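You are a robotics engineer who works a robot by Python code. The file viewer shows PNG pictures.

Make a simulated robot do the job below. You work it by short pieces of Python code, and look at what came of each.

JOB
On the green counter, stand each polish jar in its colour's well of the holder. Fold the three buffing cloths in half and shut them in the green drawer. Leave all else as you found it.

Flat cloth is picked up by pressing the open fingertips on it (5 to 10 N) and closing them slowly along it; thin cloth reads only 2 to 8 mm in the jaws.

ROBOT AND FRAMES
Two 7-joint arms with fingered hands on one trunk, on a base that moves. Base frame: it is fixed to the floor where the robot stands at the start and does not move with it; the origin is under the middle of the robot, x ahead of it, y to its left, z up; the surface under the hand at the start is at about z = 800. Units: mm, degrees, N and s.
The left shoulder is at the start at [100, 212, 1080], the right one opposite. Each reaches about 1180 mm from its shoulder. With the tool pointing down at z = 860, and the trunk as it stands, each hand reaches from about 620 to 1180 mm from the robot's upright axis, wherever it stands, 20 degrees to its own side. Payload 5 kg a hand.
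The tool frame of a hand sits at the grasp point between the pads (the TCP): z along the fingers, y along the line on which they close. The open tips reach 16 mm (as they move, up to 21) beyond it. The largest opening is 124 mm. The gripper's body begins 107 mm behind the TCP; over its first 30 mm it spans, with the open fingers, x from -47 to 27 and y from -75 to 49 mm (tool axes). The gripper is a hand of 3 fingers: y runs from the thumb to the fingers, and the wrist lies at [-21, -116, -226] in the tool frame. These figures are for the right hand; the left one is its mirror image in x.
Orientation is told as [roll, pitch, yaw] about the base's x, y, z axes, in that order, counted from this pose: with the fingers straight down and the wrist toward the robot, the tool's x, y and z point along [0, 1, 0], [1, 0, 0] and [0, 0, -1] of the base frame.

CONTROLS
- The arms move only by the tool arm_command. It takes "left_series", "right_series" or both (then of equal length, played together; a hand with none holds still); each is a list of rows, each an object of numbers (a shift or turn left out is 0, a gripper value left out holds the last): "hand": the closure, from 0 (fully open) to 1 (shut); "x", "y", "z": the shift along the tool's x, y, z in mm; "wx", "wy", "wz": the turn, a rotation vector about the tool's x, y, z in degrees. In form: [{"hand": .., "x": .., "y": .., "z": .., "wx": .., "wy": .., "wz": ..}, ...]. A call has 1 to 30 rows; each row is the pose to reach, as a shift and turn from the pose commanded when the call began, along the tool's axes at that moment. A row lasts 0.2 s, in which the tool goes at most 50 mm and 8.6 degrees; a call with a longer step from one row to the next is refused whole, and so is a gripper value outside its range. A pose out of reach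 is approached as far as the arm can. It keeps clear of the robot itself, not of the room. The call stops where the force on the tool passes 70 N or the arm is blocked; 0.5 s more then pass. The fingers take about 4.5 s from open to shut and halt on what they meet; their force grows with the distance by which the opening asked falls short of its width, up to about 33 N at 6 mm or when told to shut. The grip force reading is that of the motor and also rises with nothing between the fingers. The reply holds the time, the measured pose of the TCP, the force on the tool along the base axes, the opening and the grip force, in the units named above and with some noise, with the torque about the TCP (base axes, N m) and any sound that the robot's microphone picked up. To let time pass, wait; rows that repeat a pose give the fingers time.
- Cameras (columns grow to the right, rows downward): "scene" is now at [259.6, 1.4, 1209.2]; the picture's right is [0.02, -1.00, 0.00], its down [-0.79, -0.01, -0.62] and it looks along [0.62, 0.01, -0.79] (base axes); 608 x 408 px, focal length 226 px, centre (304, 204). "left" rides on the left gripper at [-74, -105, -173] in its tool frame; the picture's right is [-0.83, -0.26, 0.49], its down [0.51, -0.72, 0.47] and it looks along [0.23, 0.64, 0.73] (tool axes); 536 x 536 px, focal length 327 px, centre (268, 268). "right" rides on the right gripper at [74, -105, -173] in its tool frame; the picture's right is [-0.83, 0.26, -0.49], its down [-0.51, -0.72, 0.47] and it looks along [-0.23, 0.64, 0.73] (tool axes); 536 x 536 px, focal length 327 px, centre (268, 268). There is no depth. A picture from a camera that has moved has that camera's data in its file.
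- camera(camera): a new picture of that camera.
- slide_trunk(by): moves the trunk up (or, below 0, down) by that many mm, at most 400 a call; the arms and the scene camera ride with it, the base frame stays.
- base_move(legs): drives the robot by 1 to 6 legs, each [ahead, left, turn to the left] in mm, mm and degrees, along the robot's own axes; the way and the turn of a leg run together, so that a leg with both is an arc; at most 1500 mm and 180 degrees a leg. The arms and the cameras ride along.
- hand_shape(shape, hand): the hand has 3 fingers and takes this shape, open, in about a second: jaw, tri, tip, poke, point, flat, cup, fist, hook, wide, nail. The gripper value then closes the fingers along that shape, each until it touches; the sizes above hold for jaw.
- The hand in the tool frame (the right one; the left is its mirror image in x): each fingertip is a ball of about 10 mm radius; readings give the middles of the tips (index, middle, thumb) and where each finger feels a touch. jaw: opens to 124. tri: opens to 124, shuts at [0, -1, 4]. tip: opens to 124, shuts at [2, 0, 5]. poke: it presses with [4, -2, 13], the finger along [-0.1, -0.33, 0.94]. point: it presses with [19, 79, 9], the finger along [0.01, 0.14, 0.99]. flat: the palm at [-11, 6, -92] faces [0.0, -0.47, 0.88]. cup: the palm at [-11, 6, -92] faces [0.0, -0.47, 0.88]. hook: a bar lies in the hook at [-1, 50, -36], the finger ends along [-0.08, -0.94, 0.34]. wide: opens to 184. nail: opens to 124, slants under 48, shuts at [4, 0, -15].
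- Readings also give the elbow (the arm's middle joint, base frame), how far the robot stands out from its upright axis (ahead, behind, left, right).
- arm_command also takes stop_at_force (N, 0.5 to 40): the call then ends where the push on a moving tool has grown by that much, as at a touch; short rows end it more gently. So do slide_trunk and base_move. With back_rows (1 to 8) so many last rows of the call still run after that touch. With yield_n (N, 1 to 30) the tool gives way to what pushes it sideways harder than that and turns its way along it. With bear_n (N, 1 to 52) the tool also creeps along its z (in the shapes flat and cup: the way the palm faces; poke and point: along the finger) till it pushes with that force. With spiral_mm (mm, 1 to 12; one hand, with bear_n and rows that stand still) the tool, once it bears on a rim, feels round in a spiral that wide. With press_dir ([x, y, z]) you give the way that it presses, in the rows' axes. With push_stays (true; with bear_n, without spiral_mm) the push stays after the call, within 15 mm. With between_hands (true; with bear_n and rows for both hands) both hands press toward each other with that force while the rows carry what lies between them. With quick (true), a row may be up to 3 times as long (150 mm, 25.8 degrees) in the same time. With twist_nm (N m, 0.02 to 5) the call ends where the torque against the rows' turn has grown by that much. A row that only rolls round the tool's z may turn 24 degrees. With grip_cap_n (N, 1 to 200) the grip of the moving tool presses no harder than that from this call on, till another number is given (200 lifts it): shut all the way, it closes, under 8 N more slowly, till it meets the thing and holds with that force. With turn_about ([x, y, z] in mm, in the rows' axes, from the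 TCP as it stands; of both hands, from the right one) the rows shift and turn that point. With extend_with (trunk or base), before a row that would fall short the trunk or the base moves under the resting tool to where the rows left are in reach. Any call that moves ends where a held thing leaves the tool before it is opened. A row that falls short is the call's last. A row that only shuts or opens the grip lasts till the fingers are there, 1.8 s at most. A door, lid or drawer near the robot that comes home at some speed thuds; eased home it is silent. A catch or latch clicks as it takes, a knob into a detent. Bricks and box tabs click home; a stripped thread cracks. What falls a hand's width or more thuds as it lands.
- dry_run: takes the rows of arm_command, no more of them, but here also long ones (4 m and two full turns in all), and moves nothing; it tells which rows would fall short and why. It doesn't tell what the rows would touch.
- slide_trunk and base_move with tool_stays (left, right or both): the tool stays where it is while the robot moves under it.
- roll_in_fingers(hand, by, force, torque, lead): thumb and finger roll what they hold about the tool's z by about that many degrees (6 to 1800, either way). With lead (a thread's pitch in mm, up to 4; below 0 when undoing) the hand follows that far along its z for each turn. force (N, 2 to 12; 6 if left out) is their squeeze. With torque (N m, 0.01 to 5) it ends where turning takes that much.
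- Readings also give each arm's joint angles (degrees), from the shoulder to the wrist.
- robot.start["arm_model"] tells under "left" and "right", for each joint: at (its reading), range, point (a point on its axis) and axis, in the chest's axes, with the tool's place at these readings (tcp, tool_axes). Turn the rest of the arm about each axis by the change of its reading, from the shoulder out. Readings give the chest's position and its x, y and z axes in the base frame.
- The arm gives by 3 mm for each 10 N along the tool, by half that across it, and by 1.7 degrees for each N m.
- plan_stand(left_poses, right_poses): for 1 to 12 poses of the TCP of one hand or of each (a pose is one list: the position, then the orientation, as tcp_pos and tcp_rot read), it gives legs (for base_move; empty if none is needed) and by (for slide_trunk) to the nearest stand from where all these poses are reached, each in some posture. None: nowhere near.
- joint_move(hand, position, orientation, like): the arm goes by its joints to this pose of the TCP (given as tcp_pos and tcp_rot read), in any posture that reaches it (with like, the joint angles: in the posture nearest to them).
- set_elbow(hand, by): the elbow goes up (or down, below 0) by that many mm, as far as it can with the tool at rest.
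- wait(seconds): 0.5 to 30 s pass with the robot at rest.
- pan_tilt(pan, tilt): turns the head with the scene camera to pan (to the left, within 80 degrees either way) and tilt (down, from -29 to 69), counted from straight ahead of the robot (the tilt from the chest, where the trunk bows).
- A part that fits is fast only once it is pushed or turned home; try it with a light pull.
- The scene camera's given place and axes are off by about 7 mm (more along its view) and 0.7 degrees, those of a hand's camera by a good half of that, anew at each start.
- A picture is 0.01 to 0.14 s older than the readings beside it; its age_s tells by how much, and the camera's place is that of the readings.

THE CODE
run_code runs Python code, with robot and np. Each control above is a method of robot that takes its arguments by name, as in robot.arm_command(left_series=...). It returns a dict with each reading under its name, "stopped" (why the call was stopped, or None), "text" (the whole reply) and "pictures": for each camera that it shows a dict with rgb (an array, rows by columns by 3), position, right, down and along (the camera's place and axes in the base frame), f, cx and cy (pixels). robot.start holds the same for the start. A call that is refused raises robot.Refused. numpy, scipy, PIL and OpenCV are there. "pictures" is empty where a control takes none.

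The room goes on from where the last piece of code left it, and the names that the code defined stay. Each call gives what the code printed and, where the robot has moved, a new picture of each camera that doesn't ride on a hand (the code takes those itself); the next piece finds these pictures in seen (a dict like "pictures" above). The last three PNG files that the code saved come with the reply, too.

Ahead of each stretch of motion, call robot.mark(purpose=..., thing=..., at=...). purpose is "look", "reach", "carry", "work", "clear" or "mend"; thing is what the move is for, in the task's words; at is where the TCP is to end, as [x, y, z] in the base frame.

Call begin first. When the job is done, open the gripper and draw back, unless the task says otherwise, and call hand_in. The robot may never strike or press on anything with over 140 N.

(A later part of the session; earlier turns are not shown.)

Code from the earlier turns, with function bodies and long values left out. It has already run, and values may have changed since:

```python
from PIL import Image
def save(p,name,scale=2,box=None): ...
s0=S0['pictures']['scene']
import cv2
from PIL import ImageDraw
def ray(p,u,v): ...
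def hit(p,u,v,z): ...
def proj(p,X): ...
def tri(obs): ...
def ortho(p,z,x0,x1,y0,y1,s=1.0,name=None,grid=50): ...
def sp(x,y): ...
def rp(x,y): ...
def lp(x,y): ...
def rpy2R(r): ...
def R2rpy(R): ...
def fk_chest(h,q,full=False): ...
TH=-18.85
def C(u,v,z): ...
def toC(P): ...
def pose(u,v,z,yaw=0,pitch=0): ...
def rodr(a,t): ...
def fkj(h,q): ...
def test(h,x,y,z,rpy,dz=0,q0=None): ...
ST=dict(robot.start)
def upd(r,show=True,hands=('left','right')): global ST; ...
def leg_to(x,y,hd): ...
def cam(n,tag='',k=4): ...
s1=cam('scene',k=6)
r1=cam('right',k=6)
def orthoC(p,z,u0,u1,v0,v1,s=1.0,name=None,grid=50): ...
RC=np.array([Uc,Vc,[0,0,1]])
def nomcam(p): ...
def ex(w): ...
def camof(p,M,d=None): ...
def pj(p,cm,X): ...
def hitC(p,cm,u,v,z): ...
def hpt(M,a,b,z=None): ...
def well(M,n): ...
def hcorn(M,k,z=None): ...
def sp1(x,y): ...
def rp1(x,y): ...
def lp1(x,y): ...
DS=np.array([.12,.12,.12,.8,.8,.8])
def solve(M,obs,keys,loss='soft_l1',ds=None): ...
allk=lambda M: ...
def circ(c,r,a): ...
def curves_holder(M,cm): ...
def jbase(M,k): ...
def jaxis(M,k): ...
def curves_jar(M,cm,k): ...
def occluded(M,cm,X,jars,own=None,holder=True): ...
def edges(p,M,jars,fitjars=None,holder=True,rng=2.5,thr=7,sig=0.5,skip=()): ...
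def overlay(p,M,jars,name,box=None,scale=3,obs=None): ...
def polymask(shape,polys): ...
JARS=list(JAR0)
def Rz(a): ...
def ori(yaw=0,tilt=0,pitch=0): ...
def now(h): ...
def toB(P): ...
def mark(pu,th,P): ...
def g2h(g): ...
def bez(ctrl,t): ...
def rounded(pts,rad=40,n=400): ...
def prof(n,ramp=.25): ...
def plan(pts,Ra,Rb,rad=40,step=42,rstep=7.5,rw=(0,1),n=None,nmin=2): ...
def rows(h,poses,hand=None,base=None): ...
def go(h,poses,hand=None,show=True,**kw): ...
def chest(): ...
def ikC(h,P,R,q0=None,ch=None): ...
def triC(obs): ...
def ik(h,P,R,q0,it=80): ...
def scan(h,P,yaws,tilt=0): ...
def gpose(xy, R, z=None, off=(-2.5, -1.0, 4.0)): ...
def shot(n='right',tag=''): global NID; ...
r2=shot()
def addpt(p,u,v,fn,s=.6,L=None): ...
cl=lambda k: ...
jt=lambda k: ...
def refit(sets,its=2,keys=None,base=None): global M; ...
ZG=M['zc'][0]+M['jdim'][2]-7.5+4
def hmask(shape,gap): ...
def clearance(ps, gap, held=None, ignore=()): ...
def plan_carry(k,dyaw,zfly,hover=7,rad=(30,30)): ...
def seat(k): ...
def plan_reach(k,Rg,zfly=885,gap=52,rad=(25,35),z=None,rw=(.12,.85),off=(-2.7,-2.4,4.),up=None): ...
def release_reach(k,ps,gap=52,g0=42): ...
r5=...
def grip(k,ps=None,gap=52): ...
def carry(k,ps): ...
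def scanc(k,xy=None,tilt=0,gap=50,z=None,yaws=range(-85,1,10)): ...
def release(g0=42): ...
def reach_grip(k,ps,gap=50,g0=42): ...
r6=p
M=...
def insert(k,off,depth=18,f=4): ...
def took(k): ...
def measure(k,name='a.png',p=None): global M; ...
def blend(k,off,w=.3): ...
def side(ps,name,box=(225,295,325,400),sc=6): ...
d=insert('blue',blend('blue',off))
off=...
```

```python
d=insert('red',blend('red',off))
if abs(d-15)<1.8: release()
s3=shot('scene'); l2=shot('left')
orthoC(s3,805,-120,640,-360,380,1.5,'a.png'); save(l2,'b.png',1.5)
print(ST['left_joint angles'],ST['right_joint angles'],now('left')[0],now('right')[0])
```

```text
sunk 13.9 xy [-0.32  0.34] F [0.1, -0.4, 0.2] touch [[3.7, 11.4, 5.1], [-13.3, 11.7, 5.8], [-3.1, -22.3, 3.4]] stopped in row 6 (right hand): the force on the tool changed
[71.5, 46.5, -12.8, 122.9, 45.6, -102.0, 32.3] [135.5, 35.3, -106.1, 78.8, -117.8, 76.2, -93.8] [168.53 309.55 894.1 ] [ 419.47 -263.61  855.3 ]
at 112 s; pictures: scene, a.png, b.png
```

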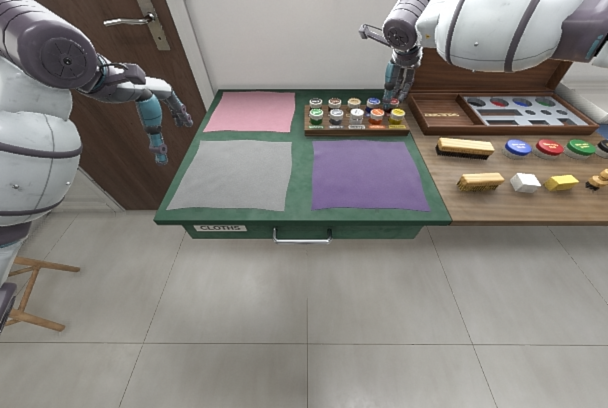

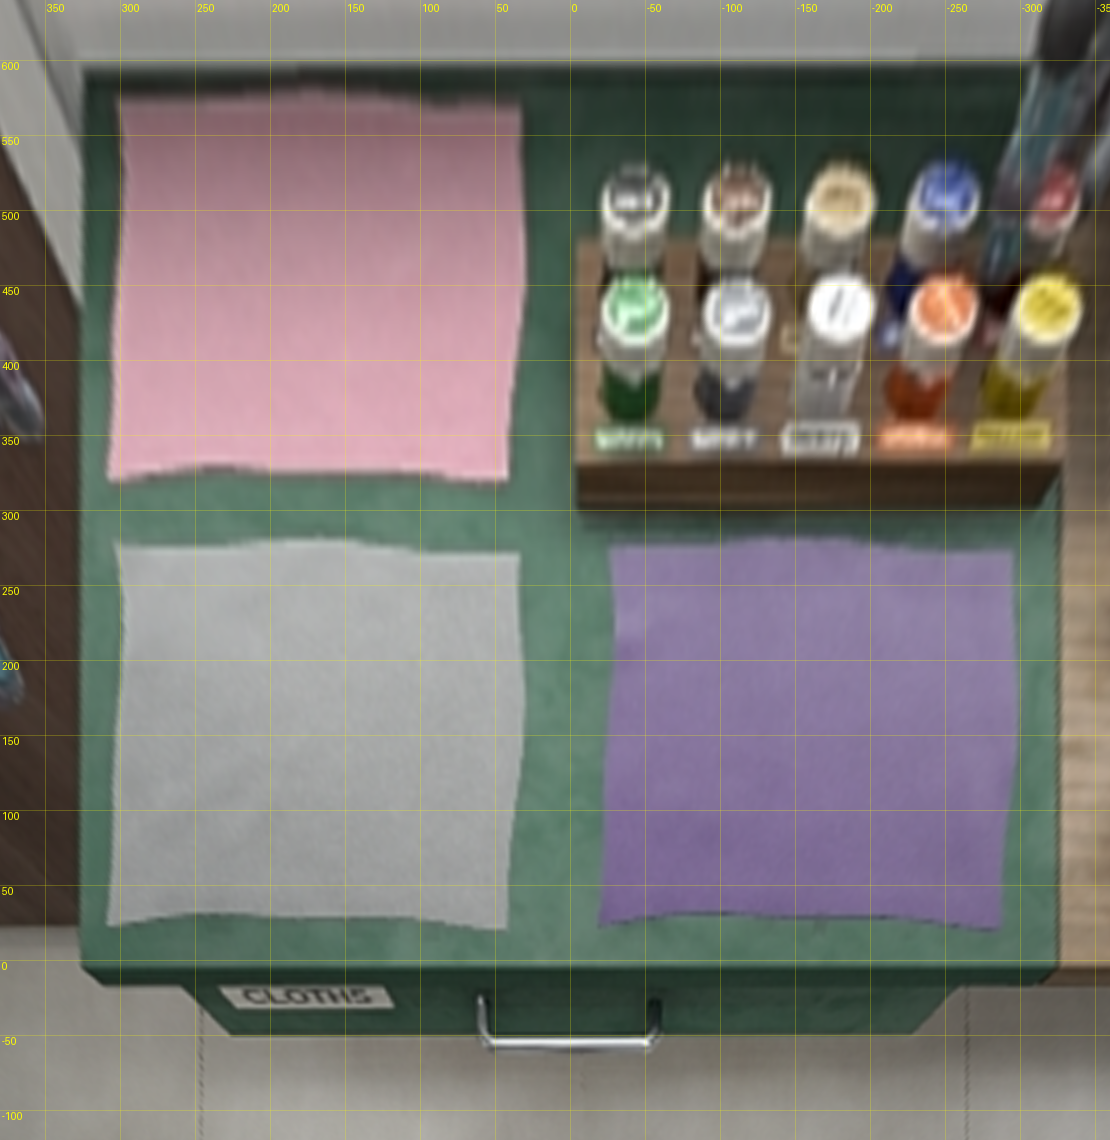

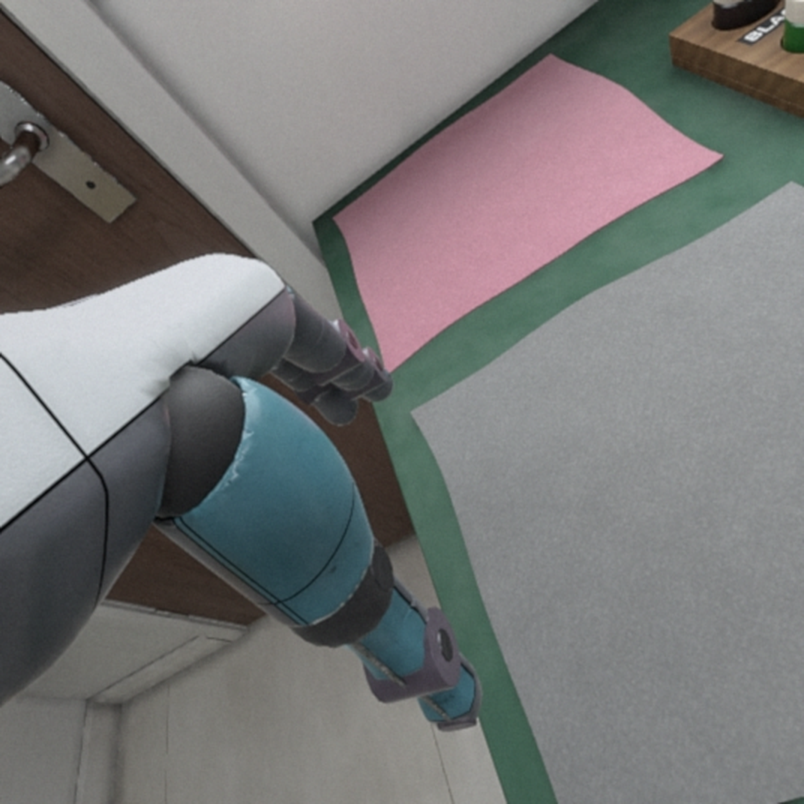

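```python
def orthoC(p,z,u0,u1,v0,v1,s=1.0,name=None,grid=50):
    us=u1-(np.arange(int((u1-u0)*s))+.5)/s; vs=v1-(np.arange(int((v1-v0)*s))+.5)/s
    UU,VV=np.meshgrid(us,vs,indexing='ij'); P=np.stack([UU,VV,np.full_like(UU,z)],-1); cm=camof(p,M)
    uv=pj(p,cm,P).astype(np.float32); zz=(P-cm[1])@cm[0][:,2]
    im=cv2.remap(p['rgb'],uv[...,0]-0.5,uv[...,1]-0.5,cv2.INTER_CUBIC); im[zz<=0]=0
    I=Image.fromarray(im)
    if grid:
        d=ImageDraw.Draw(I,'RGBA')
        for x in np.arange(np.ceil(u0/grid)*grid,u1,grid):
            d.line([(0,(u1-x)*s),(I.width,(u1-x)*s)],fill=(255,255,0,60)); d.text((2,(u1-x)*s),str(int(x)),fill=(255,255,0,255))
        for y in np.arange(np.ceil(v0/grid)*grid,v1,grid):
            d.line([((v1-y)*s,0),((v1-y)*s,I.height)],fill=(255,255,0,60)); d.text(((v1-y)*s+2,2),str(int(y)),fill=(255,255,0,255))
    if name: I.save(name)
    return im
save(r5,'a.png',5,(110,400,330,500)); save(s1,'b.png',8,(170,205,350,255))
print(camof(r5,M)[1],camof(s1,M)[1],camof(s0,M)[1])
def line_uz(obs):
    # a line along v seen in several pictures: least-squares (u,z)
    A=[];b=[]
    for p,x,y in obs:
        R,o=camof(p,M); d=R@np.array([(x-p['cx'])/p['f'],(y-p['cy'])/p['f'],1]); n=np.array([-d[2],d[0]]); n/=np.linalg.norm(n); A.append(n); b.append(n@o[[0,2]])
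    X=np.linalg.lstsq(np.array(A),np.array(b),rcond=None)[0]; return X,np.array(A)@X-b
print('bar',line_uz([(r5,410/2,905/2),sp1(610,684),sp(590,836)]))
print('edge',[hitC(r5,camof(r5,M),x/2,y/2,804.3) for x,y in((5,984),(270,922),(900,780))])
```

```text
[  -1.02  136.22 1040.99] [-275.99    0.15 1209.4 ] [-159.47  -91.3  1209.36]
bar (array([ -5.93, 718.8 ]), array([-0.21, -0.33,  0.53]))
edge [array([ -2.04, 158.3 , 804.3 ]), array([ -0.79,  96.28, 804.3 ]), array([   3.23, -234.01,  804.3 ])]
at 112 s; pictures: a.png, b.png
```

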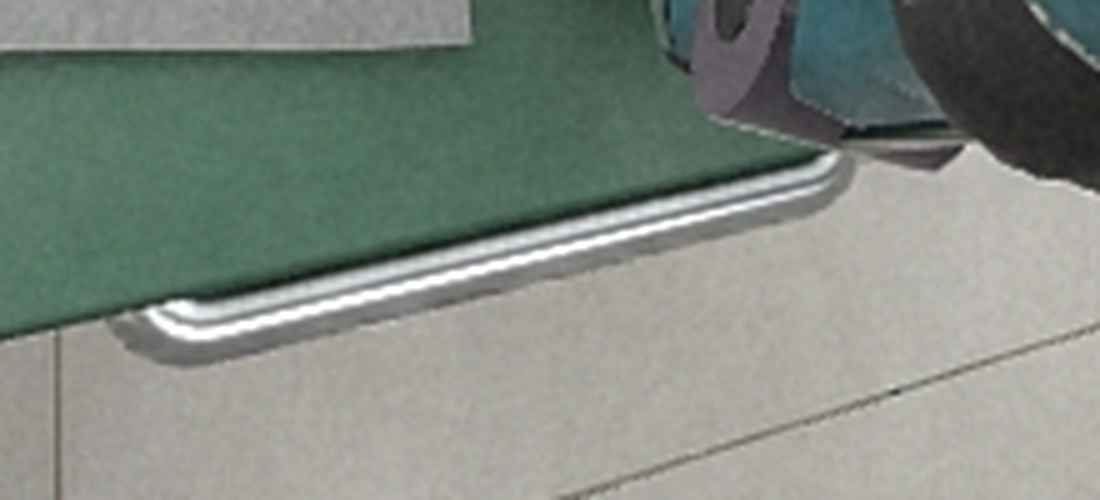

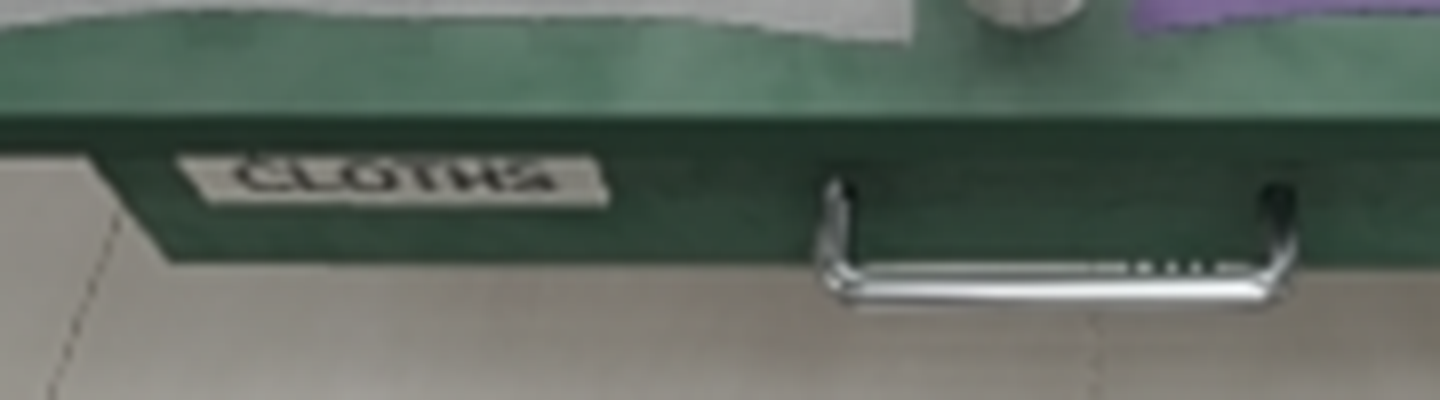

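```python
def toolray(p,x,y,X):
    R,o=camof(p,M,np.zeros(6)); Rt=RC@rpy2R(p['rot']); P=toC(p['tcp'])
    d=Rt.T@R@np.array([(x/2-p['cx'])/p['f'],(y/2-p['cy'])/p['f'],1]); o=Rt.T@(o-P); return o+d*(X-o[0])/d[0]
print('gap56 PIP',toolray(r2,610,455,21),'DIP',toolray(r2,563,525,19),'thumb IP',toolray(r2,515,795,15))
print('gap28 PIP',toolray(r6,600,472,21),'DIP',toolray(r6,548,556,19),'thumb IP',toolray(r6,522,768,15))
print('open PIP',toolray(r1,617,443,21),'DIP',toolray(r1,578,478,19),'thumb IP',toolray(r1,492,860,15))
print('front bottom edge',line_uz([sp1(300,670),sp(400,728),sp(900,905)]))
print('posts', [ (lambda R,o,d:o+d*(719-o[2])/d[2])(*camof(s1,M),camof(s1,M)[0]@np.array([(170+x/8-304)/s1['f'],(205+y/8-204)/s1['f'],1])) for x,y in((842,190),(1277,197))])
c0,A0=chest(); print(c0,toC(np.r_[ST['robot x, y, heading'][:2],0]))
for ub in(-780,-850):
  ch=(c0+[ub+535,0,0],A0)
  for h in('right','left'):
    for pitch in(55,65,75,85):
        q0=ST[h+'_joint angles']; s=''
        for pp,uu,zz in((0,100,880),(pitch/2,-50,800)): q0=ikC(h,np.array([uu,9,zz]),ori(0,0,pp),q0,ch)[0]
        for uu in(0,-150,-300):
            q,e,m,el,wr=ikC(h,np.array([uu,9,719.]),ori(0,0,pitch),q0,ch); q0=q; s+=f' | {np.round(q).astype(int)} e{e:.0f} m{m:.0f}'
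        print(ub,h,pitch,s)
```

```text
gap56 PIP [ 21.    58.08 -39.23] DIP [ 19.    46.44 -11.82] thumb IP [ 15.   -50.18 -28.61]
gap28 PIP [ 21.    54.77 -34.22] DIP [19.   36.28 -6.25] thumb IP [ 15.   -42.53 -27.07]
open PIP [ 21.    63.42 -41.06] DIP [19.   73.04 -9.97] thumb IP [ 15.   -63.77 -25.73]
front bottom edge (array([ 37.42, 655.94]), array([ 0.04,  1.38, -1.42]))
posts [array([ 28.52,  79.52, 719.  ]), array([ 27.63, -58.34, 719.  ])]
[-455.2    -2.51 1097.7 ] [-534.42    2.04    0.  ]
-780 right 55  | [ 139   -2 -147  110 -164  101  -30] e53 m0 | [ 138   -4 -147  126 -164  115  -25] e46 m0 | [ 140   -5 -147  141 -164  115  -22] e106 m0
-780 right 65  | [ 136   -5 -147  107 -164  111  -28] e77 m0 | [ 139   -5 -147  124 -164  115  -25] e88 m0 | [ 142   -7 -147  139 -164  115  -22] e149 m0
-780 right 75  | [ 134   -6 -147  103 -164  115  -27] e103 m0 | [ 140   -6 -147  122 -164  115  -26] e132 m0 | [ 144   -9 -147  137 -164  115  -23] e192 m0
-780 right 85  | [ 134   -7 -147  100 -164  115  -27] e138 m0 | [ 140   -7 -147  119 -164  115  -26] e177 m0 | [ 146  -11 -147  136 -164  115  -24] e235 m0
-780 left 55  | [ 75  34 -73 112 -45 -72  89] e0 m32 | [ 60  36 -73 128 -57 -79  82] e0 m16 | [ 41  36 -73 138 -75 -80  76] e0 m6
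-780 left 65  | [ 71  33 -73 108 -60 -71  96] e0 m36 | [ 58  36 -73 123 -71 -77  89] e0 m21 | [ 41  36 -75 133 -87 -79  84] e0 m11
-780 left 75  | [ 70  31 -74 103 -75 -72 104] e0 m41 | [ 56  35 -74 118 -84 -77  96] e0 m26 | [ 40  36 -75 127 -99 -79  92] e0 m17
-780 left 85  | [ 69  29 -74  96 -87 -75 112] e0 m40 | [ 55  33 -73 112 -97 -78 104] e0 m32 | [  40   35  -74  121 -110  -81   99] e0 m23
-850 right 55  | [ 139   -1 -147  101 -164   92  -32] e58 m0 | [ 138   -3 -147  119 -164  112  -27] e46 m0 | [ 140   -4 -147  134 -164  115  -23] e73 m0
-850 right 65  | [ 136   -4 -147   98 -164  102  -31] e83 m0 | [ 137   -5 -147  116 -164  115  -27] e74 m0 | [ 141   -6 -147  132 -164  115  -24] e118 m0
-850 right 75  | [ 133   -6 -147   94 -164  110  -29] e109 m0 | [ 137   -6 -147  114 -164  115  -27] e112 m0 | [ 142   -7 -147  130 -164  115  -25] e162 m0
-850 right 85  | [ 130   -8 -147   90 -164  115  -27] e135 m0 | [ 137   -7 -147  111 -164  115  -27] e155 m0 | [ 143   -9 -147  129 -164  115  -25] e206 m0
-850 left 55  | [ 71  28 -62 104 -46 -61  85] e0 m40 | [ 60  33 -64 121 -53 -71  80] e0 m23 | [ 45  34 -67 134 -67 -76  76] e0 m10
-850 left 65  | [ 68  28 -62 100 -62 -60  95] e0 m44 | [ 57  32 -64 117 -68 -68  89] e0 m27 | [ 43  35 -68 129 -81 -73  85] e0 m15
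-850 left 75  | [ 68  26 -64  94 -78 -61 107] e0 m49 | [ 56  31 -65 112 -83 -68  99] e0 m32 | [ 43  34 -69 123 -94 -73  94] e0 m21
-850 left 85  | [ 68  25 -66  87 -91 -67 117] e0 m48 | [ 57  30 -67 105 -95 -72 108] e0 m39 | [  44   34  -70  117 -105  -76  102] e0 m27
at 112 s; pictures: none, as the robot has not moved
```

```python
P,R=now('right'); Rb=ori(0,0,2.2)
ps=plan([P,P+[0,0,45],[395,-268,912]],R,Rb,rad=20,rw=(.25,1),step=30)
print(len(ps),clearance([(P,R)]+ps,42,None,ignore=('red',)),clearance(ps[1:],44),robot.dry_run(right_series=rows('right',ps))['text'].split('\n')[0])
mark('clear','red polish jar',ps[-1][0])
r=go('right',ps,[g2h(42)]*3+[g2h(50)]*(len(ps)-3)); print(r['right_fingertips'])
r7=shot()
B=C(-790,2,0); leg=leg_to(B[0],B[1],TH+0.5); print(leg)
mark('reach','green drawer handle',[2,9,719])
r=upd(robot.base_move(legs=[leg])); print(r['robot x, y, heading'])
s4=shot('scene'); r8=shot(); l3=shot('left')
save(r7,'a.png',1.5); save(r8,'b.png',1.5); save(s4,'c.png',5,(180,50,440,200))
```

```text
11 (np.float64(9.6), 'tip-blue row0') (np.float64(1.8), 'tip-red row0') every row is in reach
t 114.9 stopped: None
  right C [ 395.1 -267.6  912.1] rot [0.2, -2.5, -19.2] F [-0.4, -0.3, 0.0] gap 49.3 gf 0.0 q [138.1, 46.0, -102.7, 87.0, -110.0, 57.4, -131.2]
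  extra {"right joints allow a turn about the tool's z of": [150.0, -20.0]}
[[8.8, 35.2, 5.0], [-16.0, 35.8, 5.1], [-0.7, -35.8, 3.9]]
[-255.58225106354067, -0.5997835105103668, 1.25]
t 117.4 stopped: None
  left C [-96.2 324.4 893.9] rot [0.0, -0.3, -18.4] F [-0.2, -0.2, 0.1] gap 123.5 gf 0.0 q [71.2, 46.5, -12.8, 122.8, 45.5, -101.9, 32.3]
  right C [ 142.4 -248.   911.8] rot [0.2, -2.4, -18.1] F [0.1, -0.3, 0.0] gap 49.3 gf 0.0 q [138.1, 46.0, -102.7, 87.1, -110.0, 57.5, -131.2]
[-309.3, 298.4, -18.7]
at 117 s; pictures: scene, a.png, b.png, c.png
```

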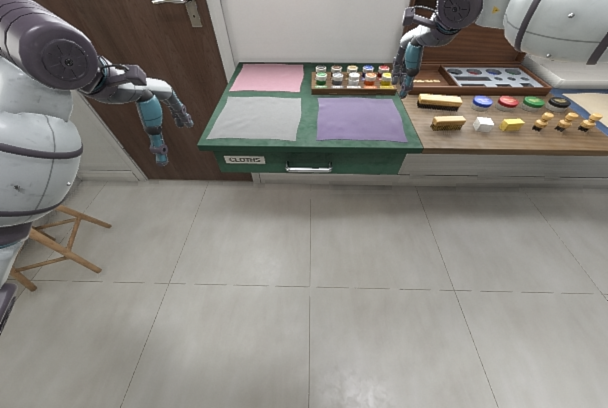

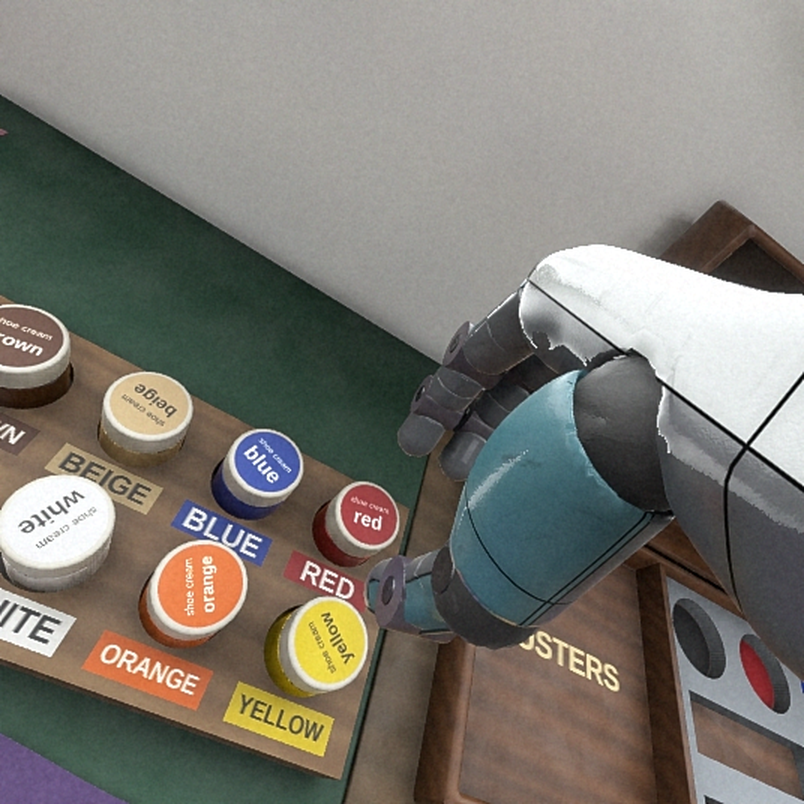

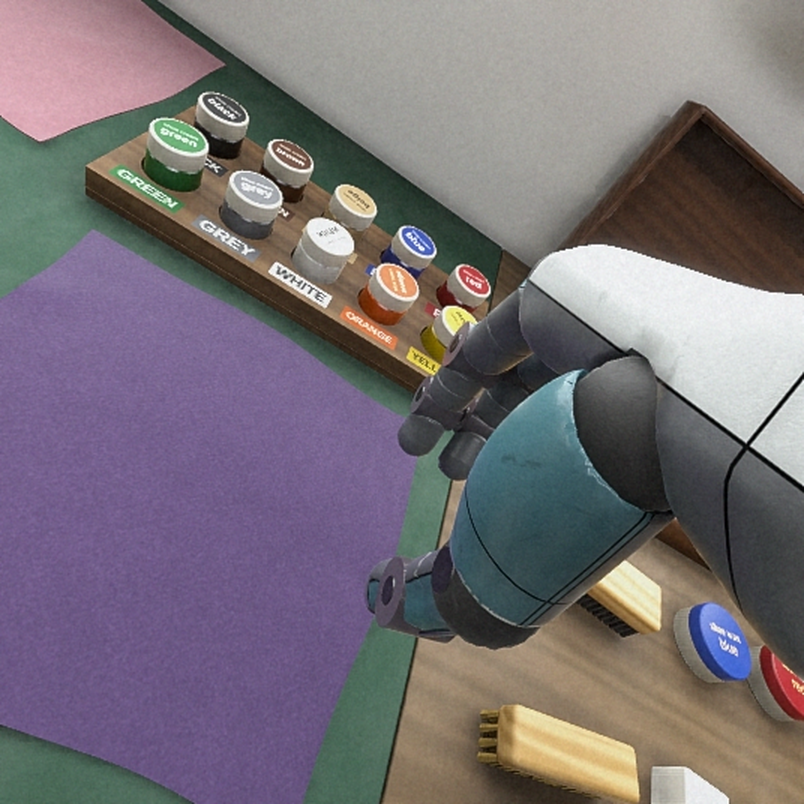

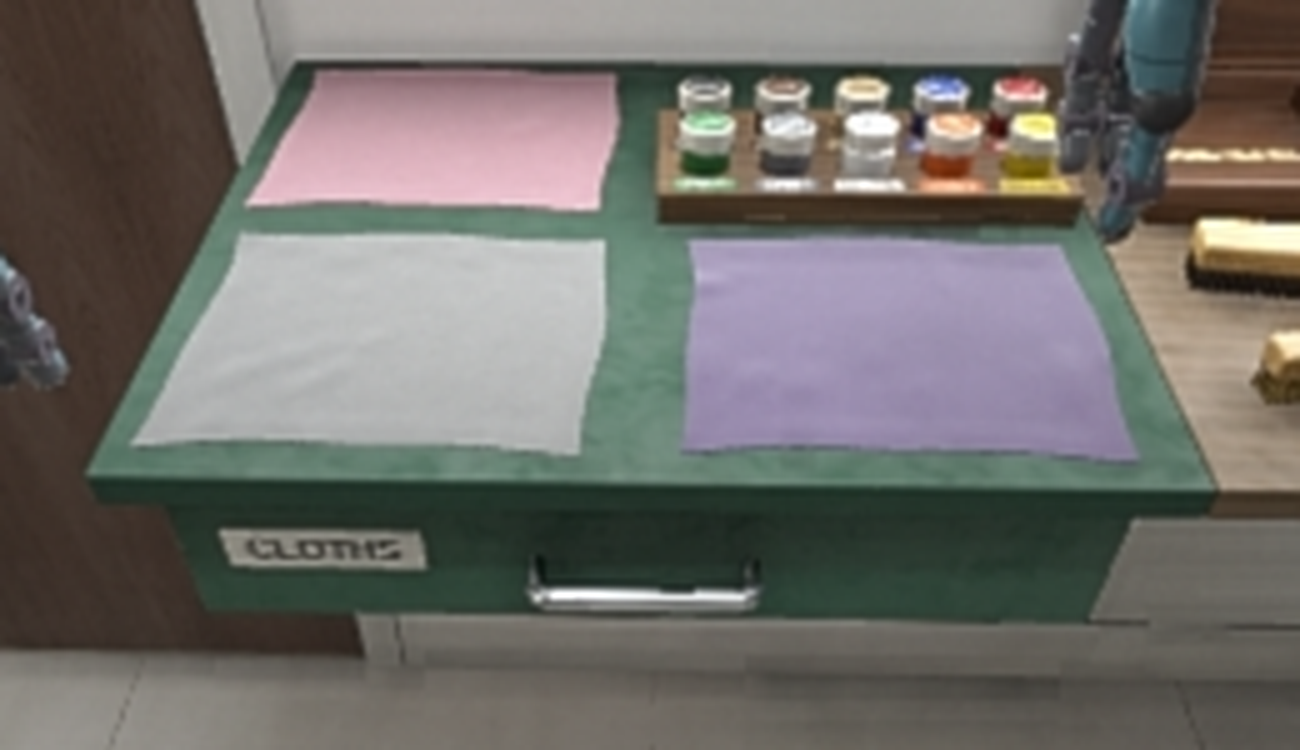

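```python
print('bar',line_uz([(r5,410/2,905/2),sp1(610,684),sp(590,836),(s4,180+645/5,50+599/5)]))
print('bottom edge',line_uz([sp1(300,670),sp(400,728),sp(900,905),(s4,180+300/5,50+611/5)]))
print('slab lower edge',line_uz([sp1(300,616),sp(400,700),(s4,180+300/5,50+504/5)]))
P,R=now('left'); Rh=ori(0.5,0,82); Zh=Rh[:,2]
BAR=np.array([-6.,9,719]); GH=BAR+Zh*8+Rh[:,0]*-3
ps=plan([P,[-130,9,740],GH-Zh*45],P is None or R,Rh,rad=80,rw=(0,.9),n=16)
print(robot.dry_run(left_series=rows('left',ps))['text'])
for p_,r_ in ps[-6:]: print(p_,p_+r_@[0,70,-38])
mark('reach','green drawer handle',GH)
r=go('left',ps,g2h(42)); print(r['left_fingertips'],toC(r['left_elbow']))
l4=shot('left'); s5=shot('scene')
def dots(p,X,name,scale=2,box=None,col=(0,255,255)):
    box=box or (0,0,p['rgb'].shape[1],p['rgb'].shape[0]); I=Image.fromarray(p['rgb']).crop(box); I=I.resize((int(I.width*scale),int(I.height*scale)),Image.BICUBIC); d=ImageDraw.Draw(I)
    for u,v in (pj(p,camof(p,M),np.array(X,float))-box[:2])*scale: d.ellipse([u-2,v-2,u+2,v+2],fill=col)
    I.save(name)
P,R=now('left'); X=[[-6,v,719] for v in range(-60,81,10)]+[[0,v,804] for v in range(-200,200,20)]+list(P+np.array(r['left_fingertips'])@R.T)
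dots(l4,X,'a.png'); dots(s5,X,'b.png',6,(220,110,400,260))
```

```text
bar (array([ -5.83, 718.26]), array([-0.1 , -0.5 ,  0.47,  0.14]))
bottom edge (array([ 35.76, 660.05]), array([ 0.62,  1.19, -1.59, -0.23]))
slab lower edge (array([  5.69, 777.88]), array([ 2.12, -1.32, -0.87]))
every row is in reach
left fingertips at the last pose, as now bent (base frame): [[414.0, 47.0, 794.0], [423.0, 70.0, 794.0], [397.0, 62.0, 653.0]]
[-121.55   52.67  760.69] [-134.91   52.55  839.22]
[-109.07   26.89  745.64] [-130.73   26.7   822.29]
[-86.61  12.31 734.64] [-113.78   12.07  809.51]
[-65.8    7.27 728.71] [-93.69   7.03 803.32]
[-50.85   5.99 725.64] [-78.74   5.75 800.25]
[-42.61   5.68 724.15] [-70.5    5.44 798.76]
Traceback (most recent call last):
  File "code39", line 11, in <module>
    r=go('left',ps,g2h(42)); print(r['left_fingertips'],toC(r['left_elbow']))
  File "code10", line 41, in go
    return upd(robot.arm_command(**{h+'_series':rows(h,poses,hand)},**kw),show,(h,))
               ~~~~~~~~~~~~~~~~~^^^^^^^^^^^^^^^^^^^^^^^^^^^^^^^^^^^^^^^^^
Refused: row 7 steps farther than a row can; nothing moved
at 117 s; pictures: scene
```

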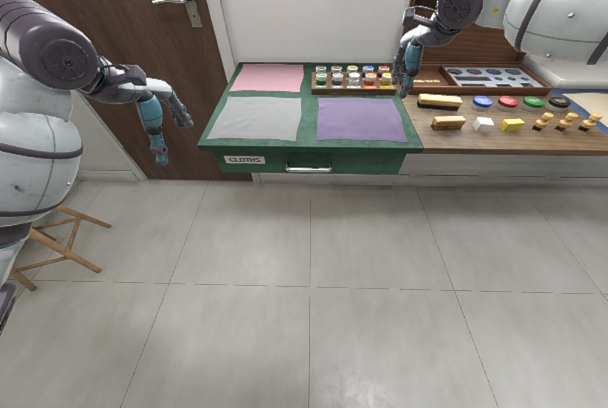

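```python
P,R=now('left')
ps=plan([P,[-130,9,740],GH-Zh*45],R,Rh,rad=80,rw=(0,.93),rstep=8.2); print(len(ps))
r=go('left',ps,g2h(42)); print(r['left_fingertips'],toC(r['left_elbow']))
l4=shot('left'); s5=shot('scene')
def dots(p,X,name,scale=2,box=None,col=(0,255,255)):
    box=box or (0,0,p['rgb'].shape[1],p['rgb'].shape[0]); I=Image.fromarray(p['rgb']).crop(box); I=I.resize((int(I.width*scale),int(I.height*scale)),Image.BICUBIC); d=ImageDraw.Draw(I)
    for u,v in (pj(p,camof(p,M),np.array(X,float))-box[:2])*scale: d.ellipse([u-2,v-2,u+2,v+2],fill=col)
    I.save(name)
P,R=now('left'); X=[[-6,v,719] for v in range(-60,81,10)]+[[0,v,804] for v in range(-200,200,20)]+list(P+np.array(r['left_fingertips'])@R.T)
dots(l4,X,'a.png'); dots(s5,X,'b.png',6,(220,110,400,260))
```

```text
17
t 121.2 stopped: None
  left C [-42.4   5.4 724.3] rot [0.6, -82.0, -18.7] F [-0.9, -0.2, -0.9] gap 42.3 gf 0.0 q [43.4, 15.5, -41.6, 101.4, -108.1, -46.8, 110.5]
  extra {"left joints allow a turn about the tool's z of": [50.0, -150.0]}
[[-7.9, 30.3, 5.4], [14.4, 31.6, 4.3], [0.6, -32.2, 4.2]] [-614.88  316.94  626.9 ]
at 121 s; pictures: scene, a.png, b.png
```

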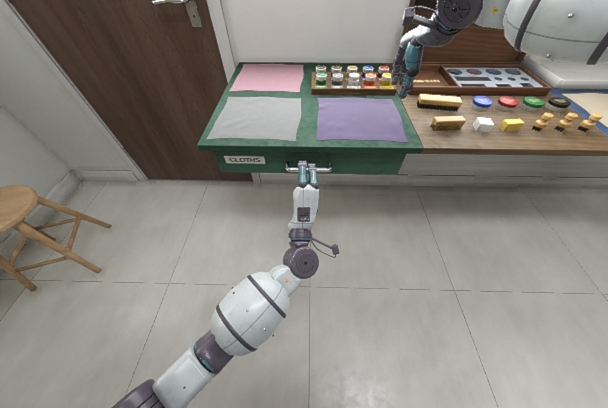

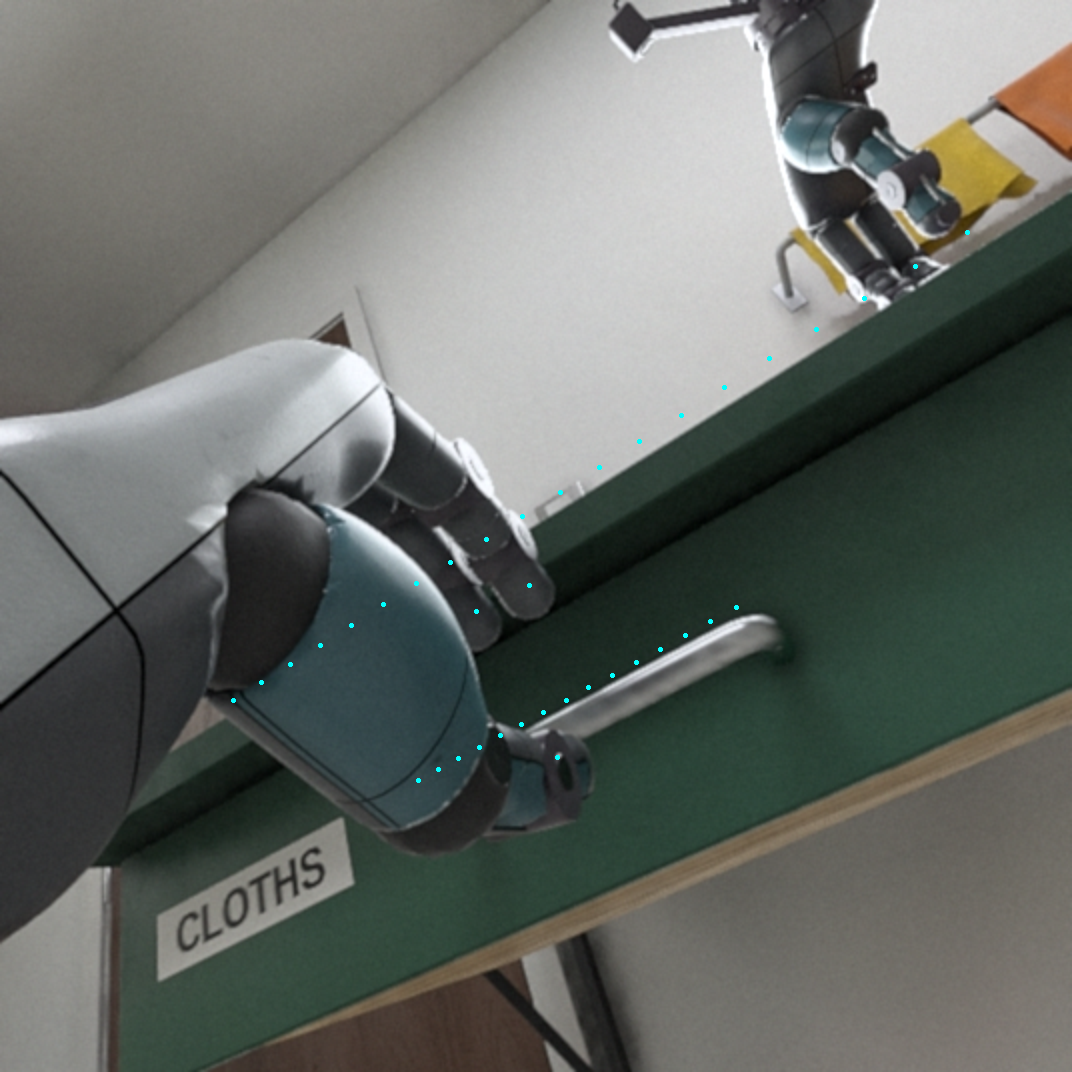

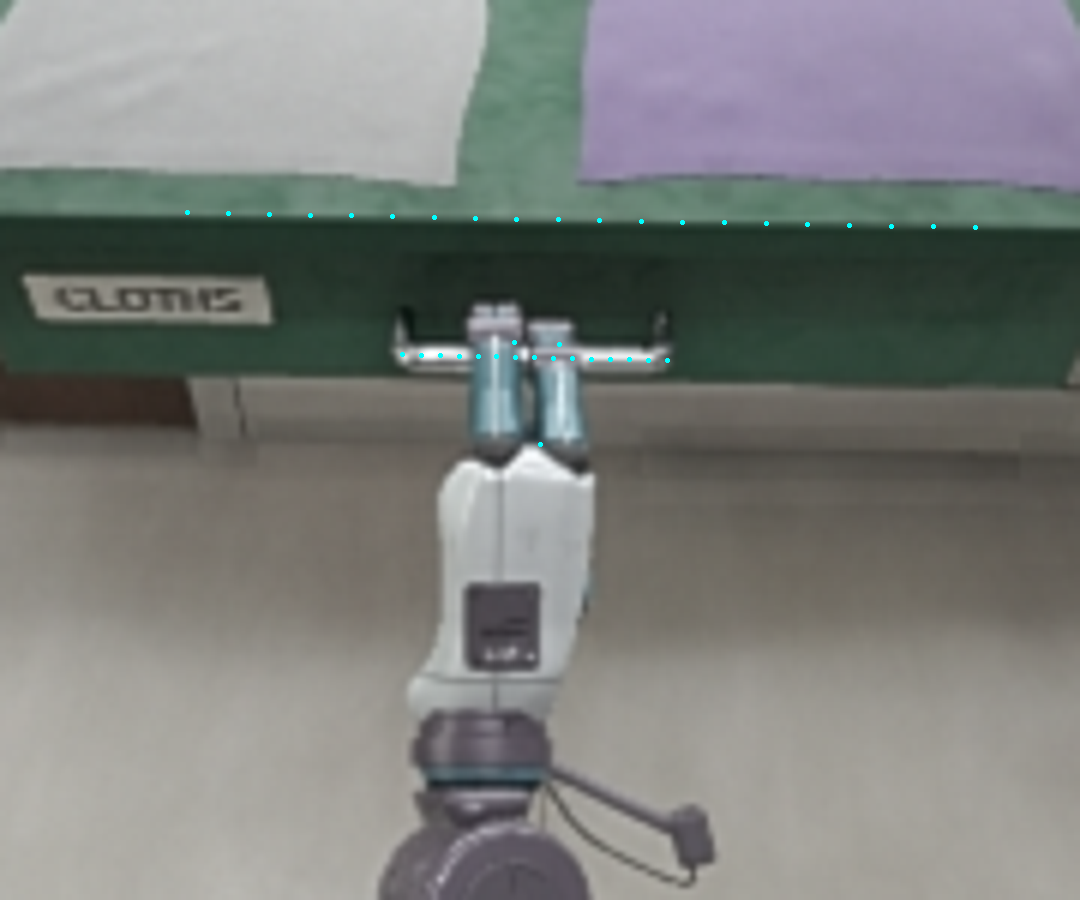

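```python
P,R=now('left')
def linefit(p,L,keys,ds):
    obs=[]
    for (u,z),pts in L:
        cm=camof(p,M); vs=np.linspace(-330,340,2000); X=np.stack([u-0.009*(vs-9),vs,z+0*vs],1); uv=pj(p,cm,X)
        for x,y in pts:
            i=np.linalg.norm(uv-[x/2,y/2],axis=1)[1:-1].argmin()+1; t=uv[i+1]-uv[i-1]; t/=np.linalg.norm(t)
            obs.append((p,(lambda M,X=X[i:i+1]:X),np.array([[x/2,y/2]]),np.array([[-t[1],t[0]]]),1.0))
    return solve(M,obs,keys,loss='linear',ds=ds)
L=[((-5.8,718.3),[(600,712),(700,657)]),((-0.5,804.3),[(590,495),(870,315),(1060,197)]),((35.8,660),[(500,942),(800,800),(1060,692)])]
N=linefit(l4,L,['d_%d'%l4['id']],np.array([.5,.5,.5,8,.5,8])); dl=N['d_%d'%l4['id']]; print(dl,N['_rms'])
dots(l4,X,'a.png',3,(200,200,450,450))
save(l4,'b.png',4,(200,200,450,450))
```

```text
[  0.26   1.56   0.83 -16.01   0.     3.32] [2.09 1.38]
at 121 s; pictures: a.png, b.png
```

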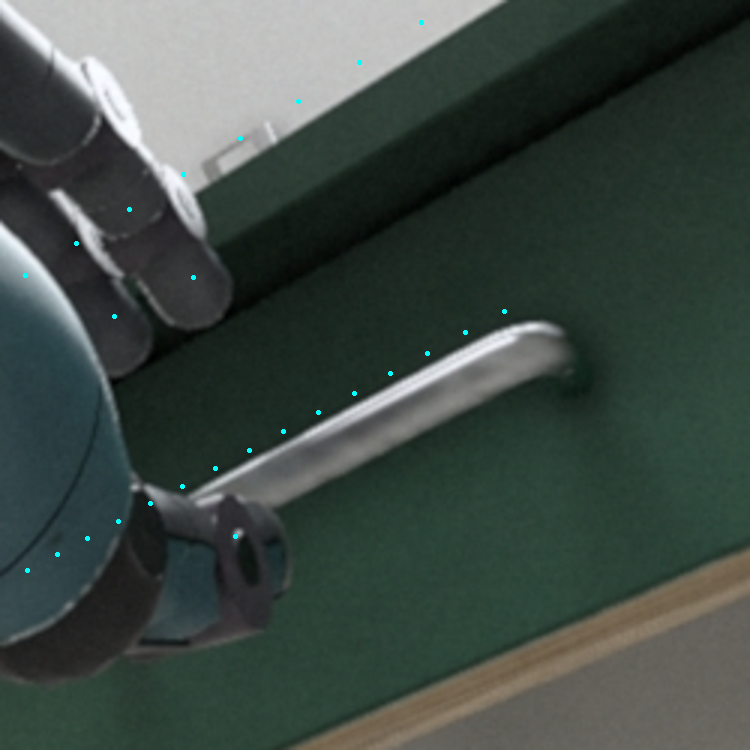

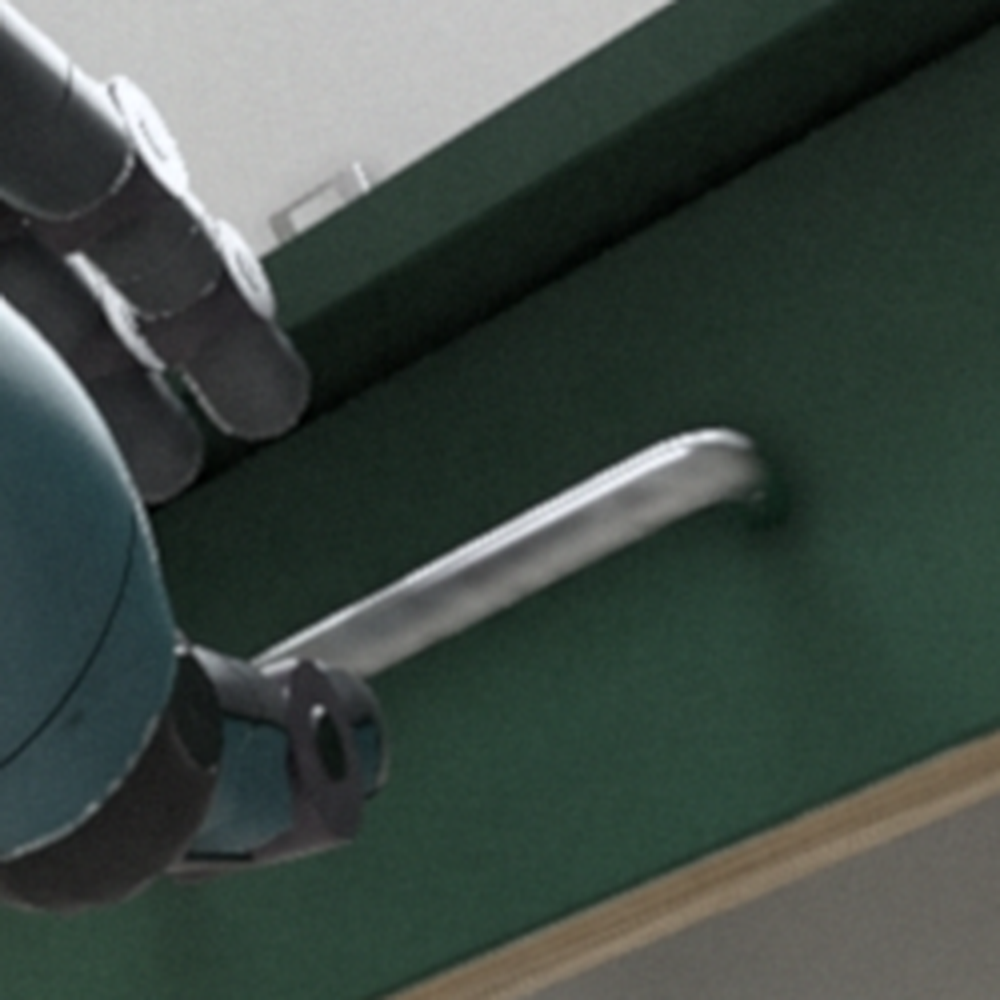

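```python
cl4=camof(l4,M); print('left cam',cl4[1],'in scene px',(pj(s5,camof(s5,M),cl4[1])-[220,110])*6)
cr=camof(r8,M); print('right cam in l4',2*pj(l4,cl4,cr[1]),'in scene',pj(s5,camof(s5,M),cr[1]))
Pr,Rr=now('right'); print('right tips in l4',2*pj(l4,cl4,Pr+np.array(ST['right_fingertips'])@Rr.T))
r8['mask']=hmask(r8['rgb'].shape,56)
for rng in(4,3,2):
    E=edges(r8,M,JARS,fitjars=[],rng=rng); M=solve(M,E,['d_%d'%r8['id']],ds=DS*3)
print('r8',M['d_%d'%r8['id']],M['_rms'])
for rng in(2,1.5):
    E=edges(s4,M,JARS,fitjars=[],rng=rng); N=solve(M,E,['d_%d'%s4['id']],ds=DS*3)
print('s4',N['d_%d'%s4['id']],N['_rms'])
print('label',triC([sp1(183,642),(s4,180+229/5,50+568/5)]),triC([sp1(384,642),(s4,180+427/5,50+570/5)]))
print('label with l4',triC([sp1(183,642),(s4,180+229/5,50+568/5),(l4,158/2,981/2)]),triC([sp1(384,642),(s4,180+427/5,50+570/5),(l4,354/2,884/2)]))
print('bottom edge',line_uz([sp1(300,670),(s4,180+300/5,50+611/5),(l4,250,471)]))
print('bar',line_uz([(r5,410/2,905/2),sp1(610,684),(s4,180+645/5,50+599/5),(l4,300,356)]))
print('top edge',line_uz([(r5,270/2,922/2),(l4,295,247.5)]))
```

```text
left cam [-228.55  -70.63  641.26] in scene px [693.32 809.53]
right cam in l4 [632.89  65.92] in scene [403.81  26.84]
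right tips in l4 [[897.87 309.16]
 [934.55 287.4 ]
 [915.79 219.94]]
r8 [ 0.21 -0.11 -0.2   0.38 -0.71 -0.13] [0.23 0.06]
s4 [ 0.03  0.04 -0.03 -0.83 -0.2   0.18] [0.26 0.09]
label (array([ 30.22, 289.55, 703.88]), array([0.6, 0.6])) (array([ 30.  , 156.55, 706.45]), array([0.3, 0.3]))
label with l4 (array([ 31.41, 288.24, 704.73]), array([1.7, 2.2, 3.8])) (array([ 33.04, 156.3 , 704.09]), array([2. , 0.8, 2.7]))
bottom edge (array([ 36.14, 659.15]), array([ 0.5 , -0.61,  0.19]))
bar (array([ -2.97, 712.39]), array([ 2.84, -0.83, -2.18,  2.12]))
top edge (array([ -0.78, 794.04]), array([0., 0.]))
at 121 s; pictures: none, as the robot has not moved
```

```python
P,R=now('left'); GH=np.array([-1.,6,712])+Zh*8
mark('reach','green drawer handle',GH)
ps=plan([P,GH-Zh*28,GH],R,Rh,rad=15,n=5)
r=go('left',ps,stop_at_force=6)
l5=shot('left'); s6=shot('scene'); save(l5,'a.png',4,(170,200,420,450)); save(s6,'b.png',8,(260,130,360,210))
print('bar from two left views',line_uz([(l4,300,356),(l4,350,328.5)]))
```

```text
t 123.6 stopped: None
  left C [  7.    6.1 710.1] rot [1.1, -82.0, -19.7] F [-0.8, 0.1, -1.1] gap 42.3 gf 0.1 q [48.5, 14.6, -42.0, 93.9, -108.5, -46.9, 115.2]
  extra {"left joints allow a turn about the tool's z of": [50.0, -150.0]}
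bar from two left views (array([-228.55,  641.26]), array([0., 0.]))
at 124 s; pictures: scene, a.png, b.png
```

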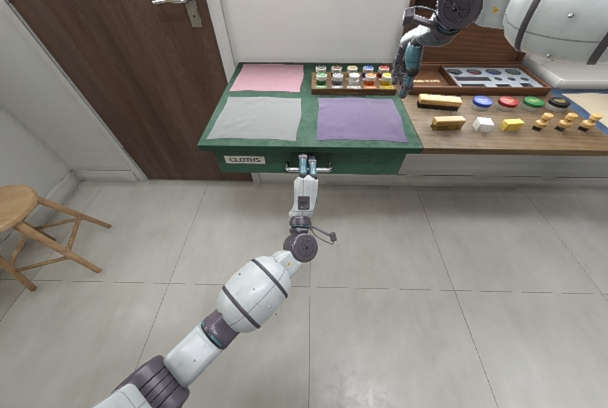

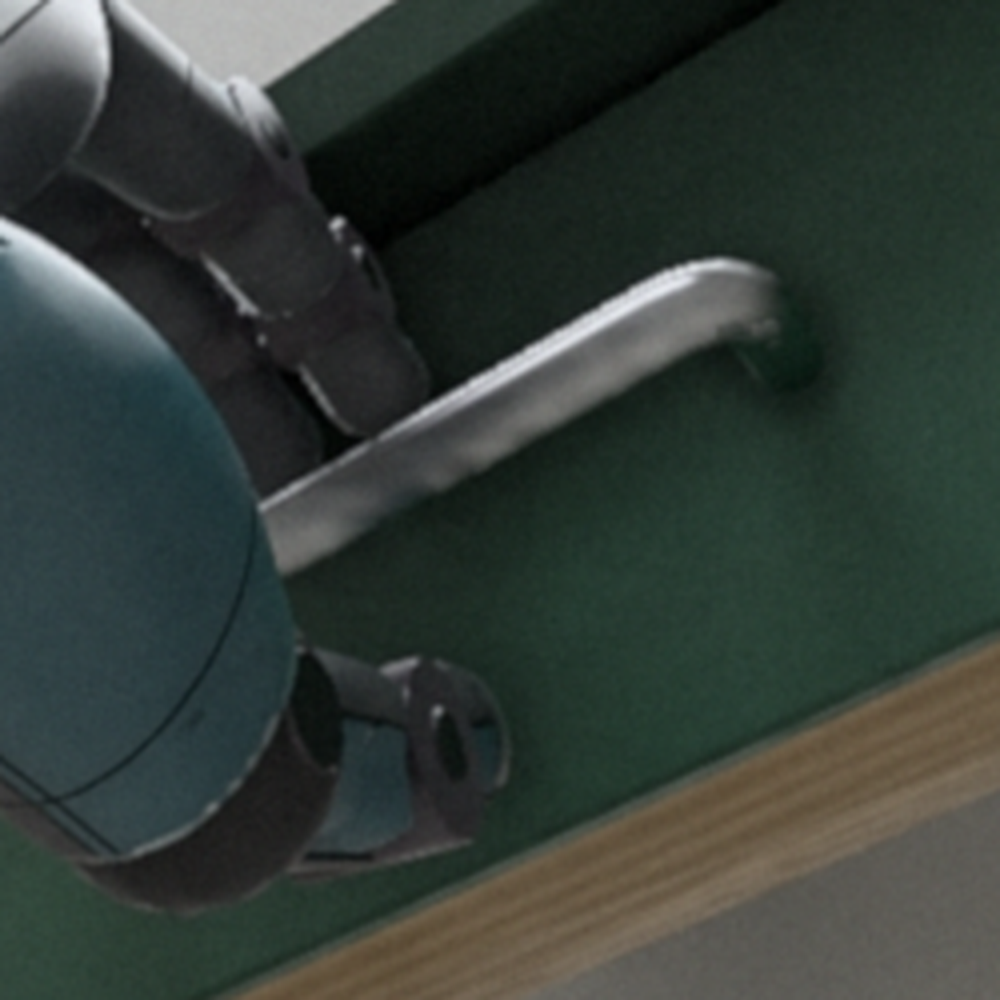

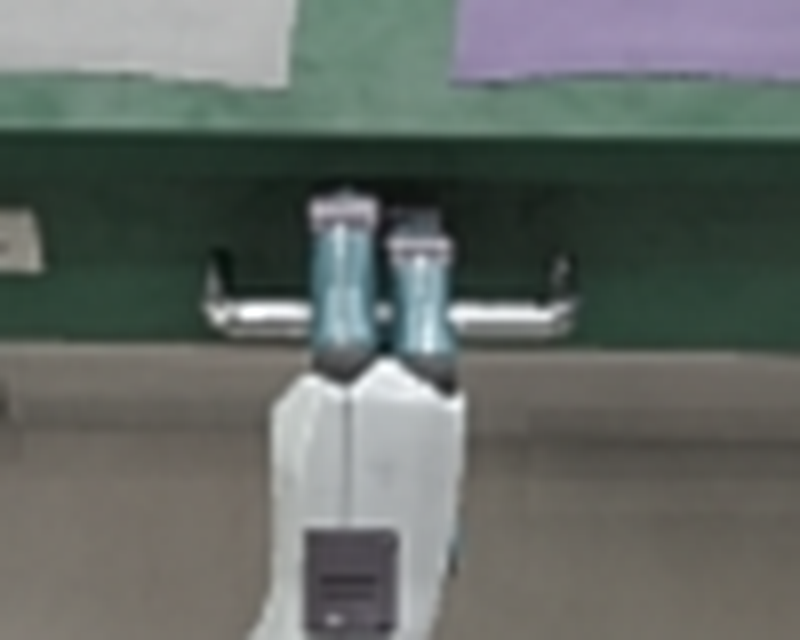

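```python
b,res=line_uz([(l4,300,356),(l5,170+500/4,200+420/4)]); P,R=now('left'); print('bar',b,'in tool',R.T@(np.array([b[0],P[1],b[1]])-P))
Dd=np.array([-1,-0.009,0])
print(robot.dry_run(left_series=rows('left',[(P+Dd*d,R) for d in np.arange(40,481,40)]))['text'])
```

```text
bar [ -1.29 710.68] in tool [ 0.04 -0.58 -8.3 ]
every row is in reach
left fingertips at the last pose, as now bent (base frame): [[1.0, 184.0, 741.0], [9.0, 206.0, 741.0], [-5.0, 195.0, 678.0]]
at 124 s; pictures: scene
```

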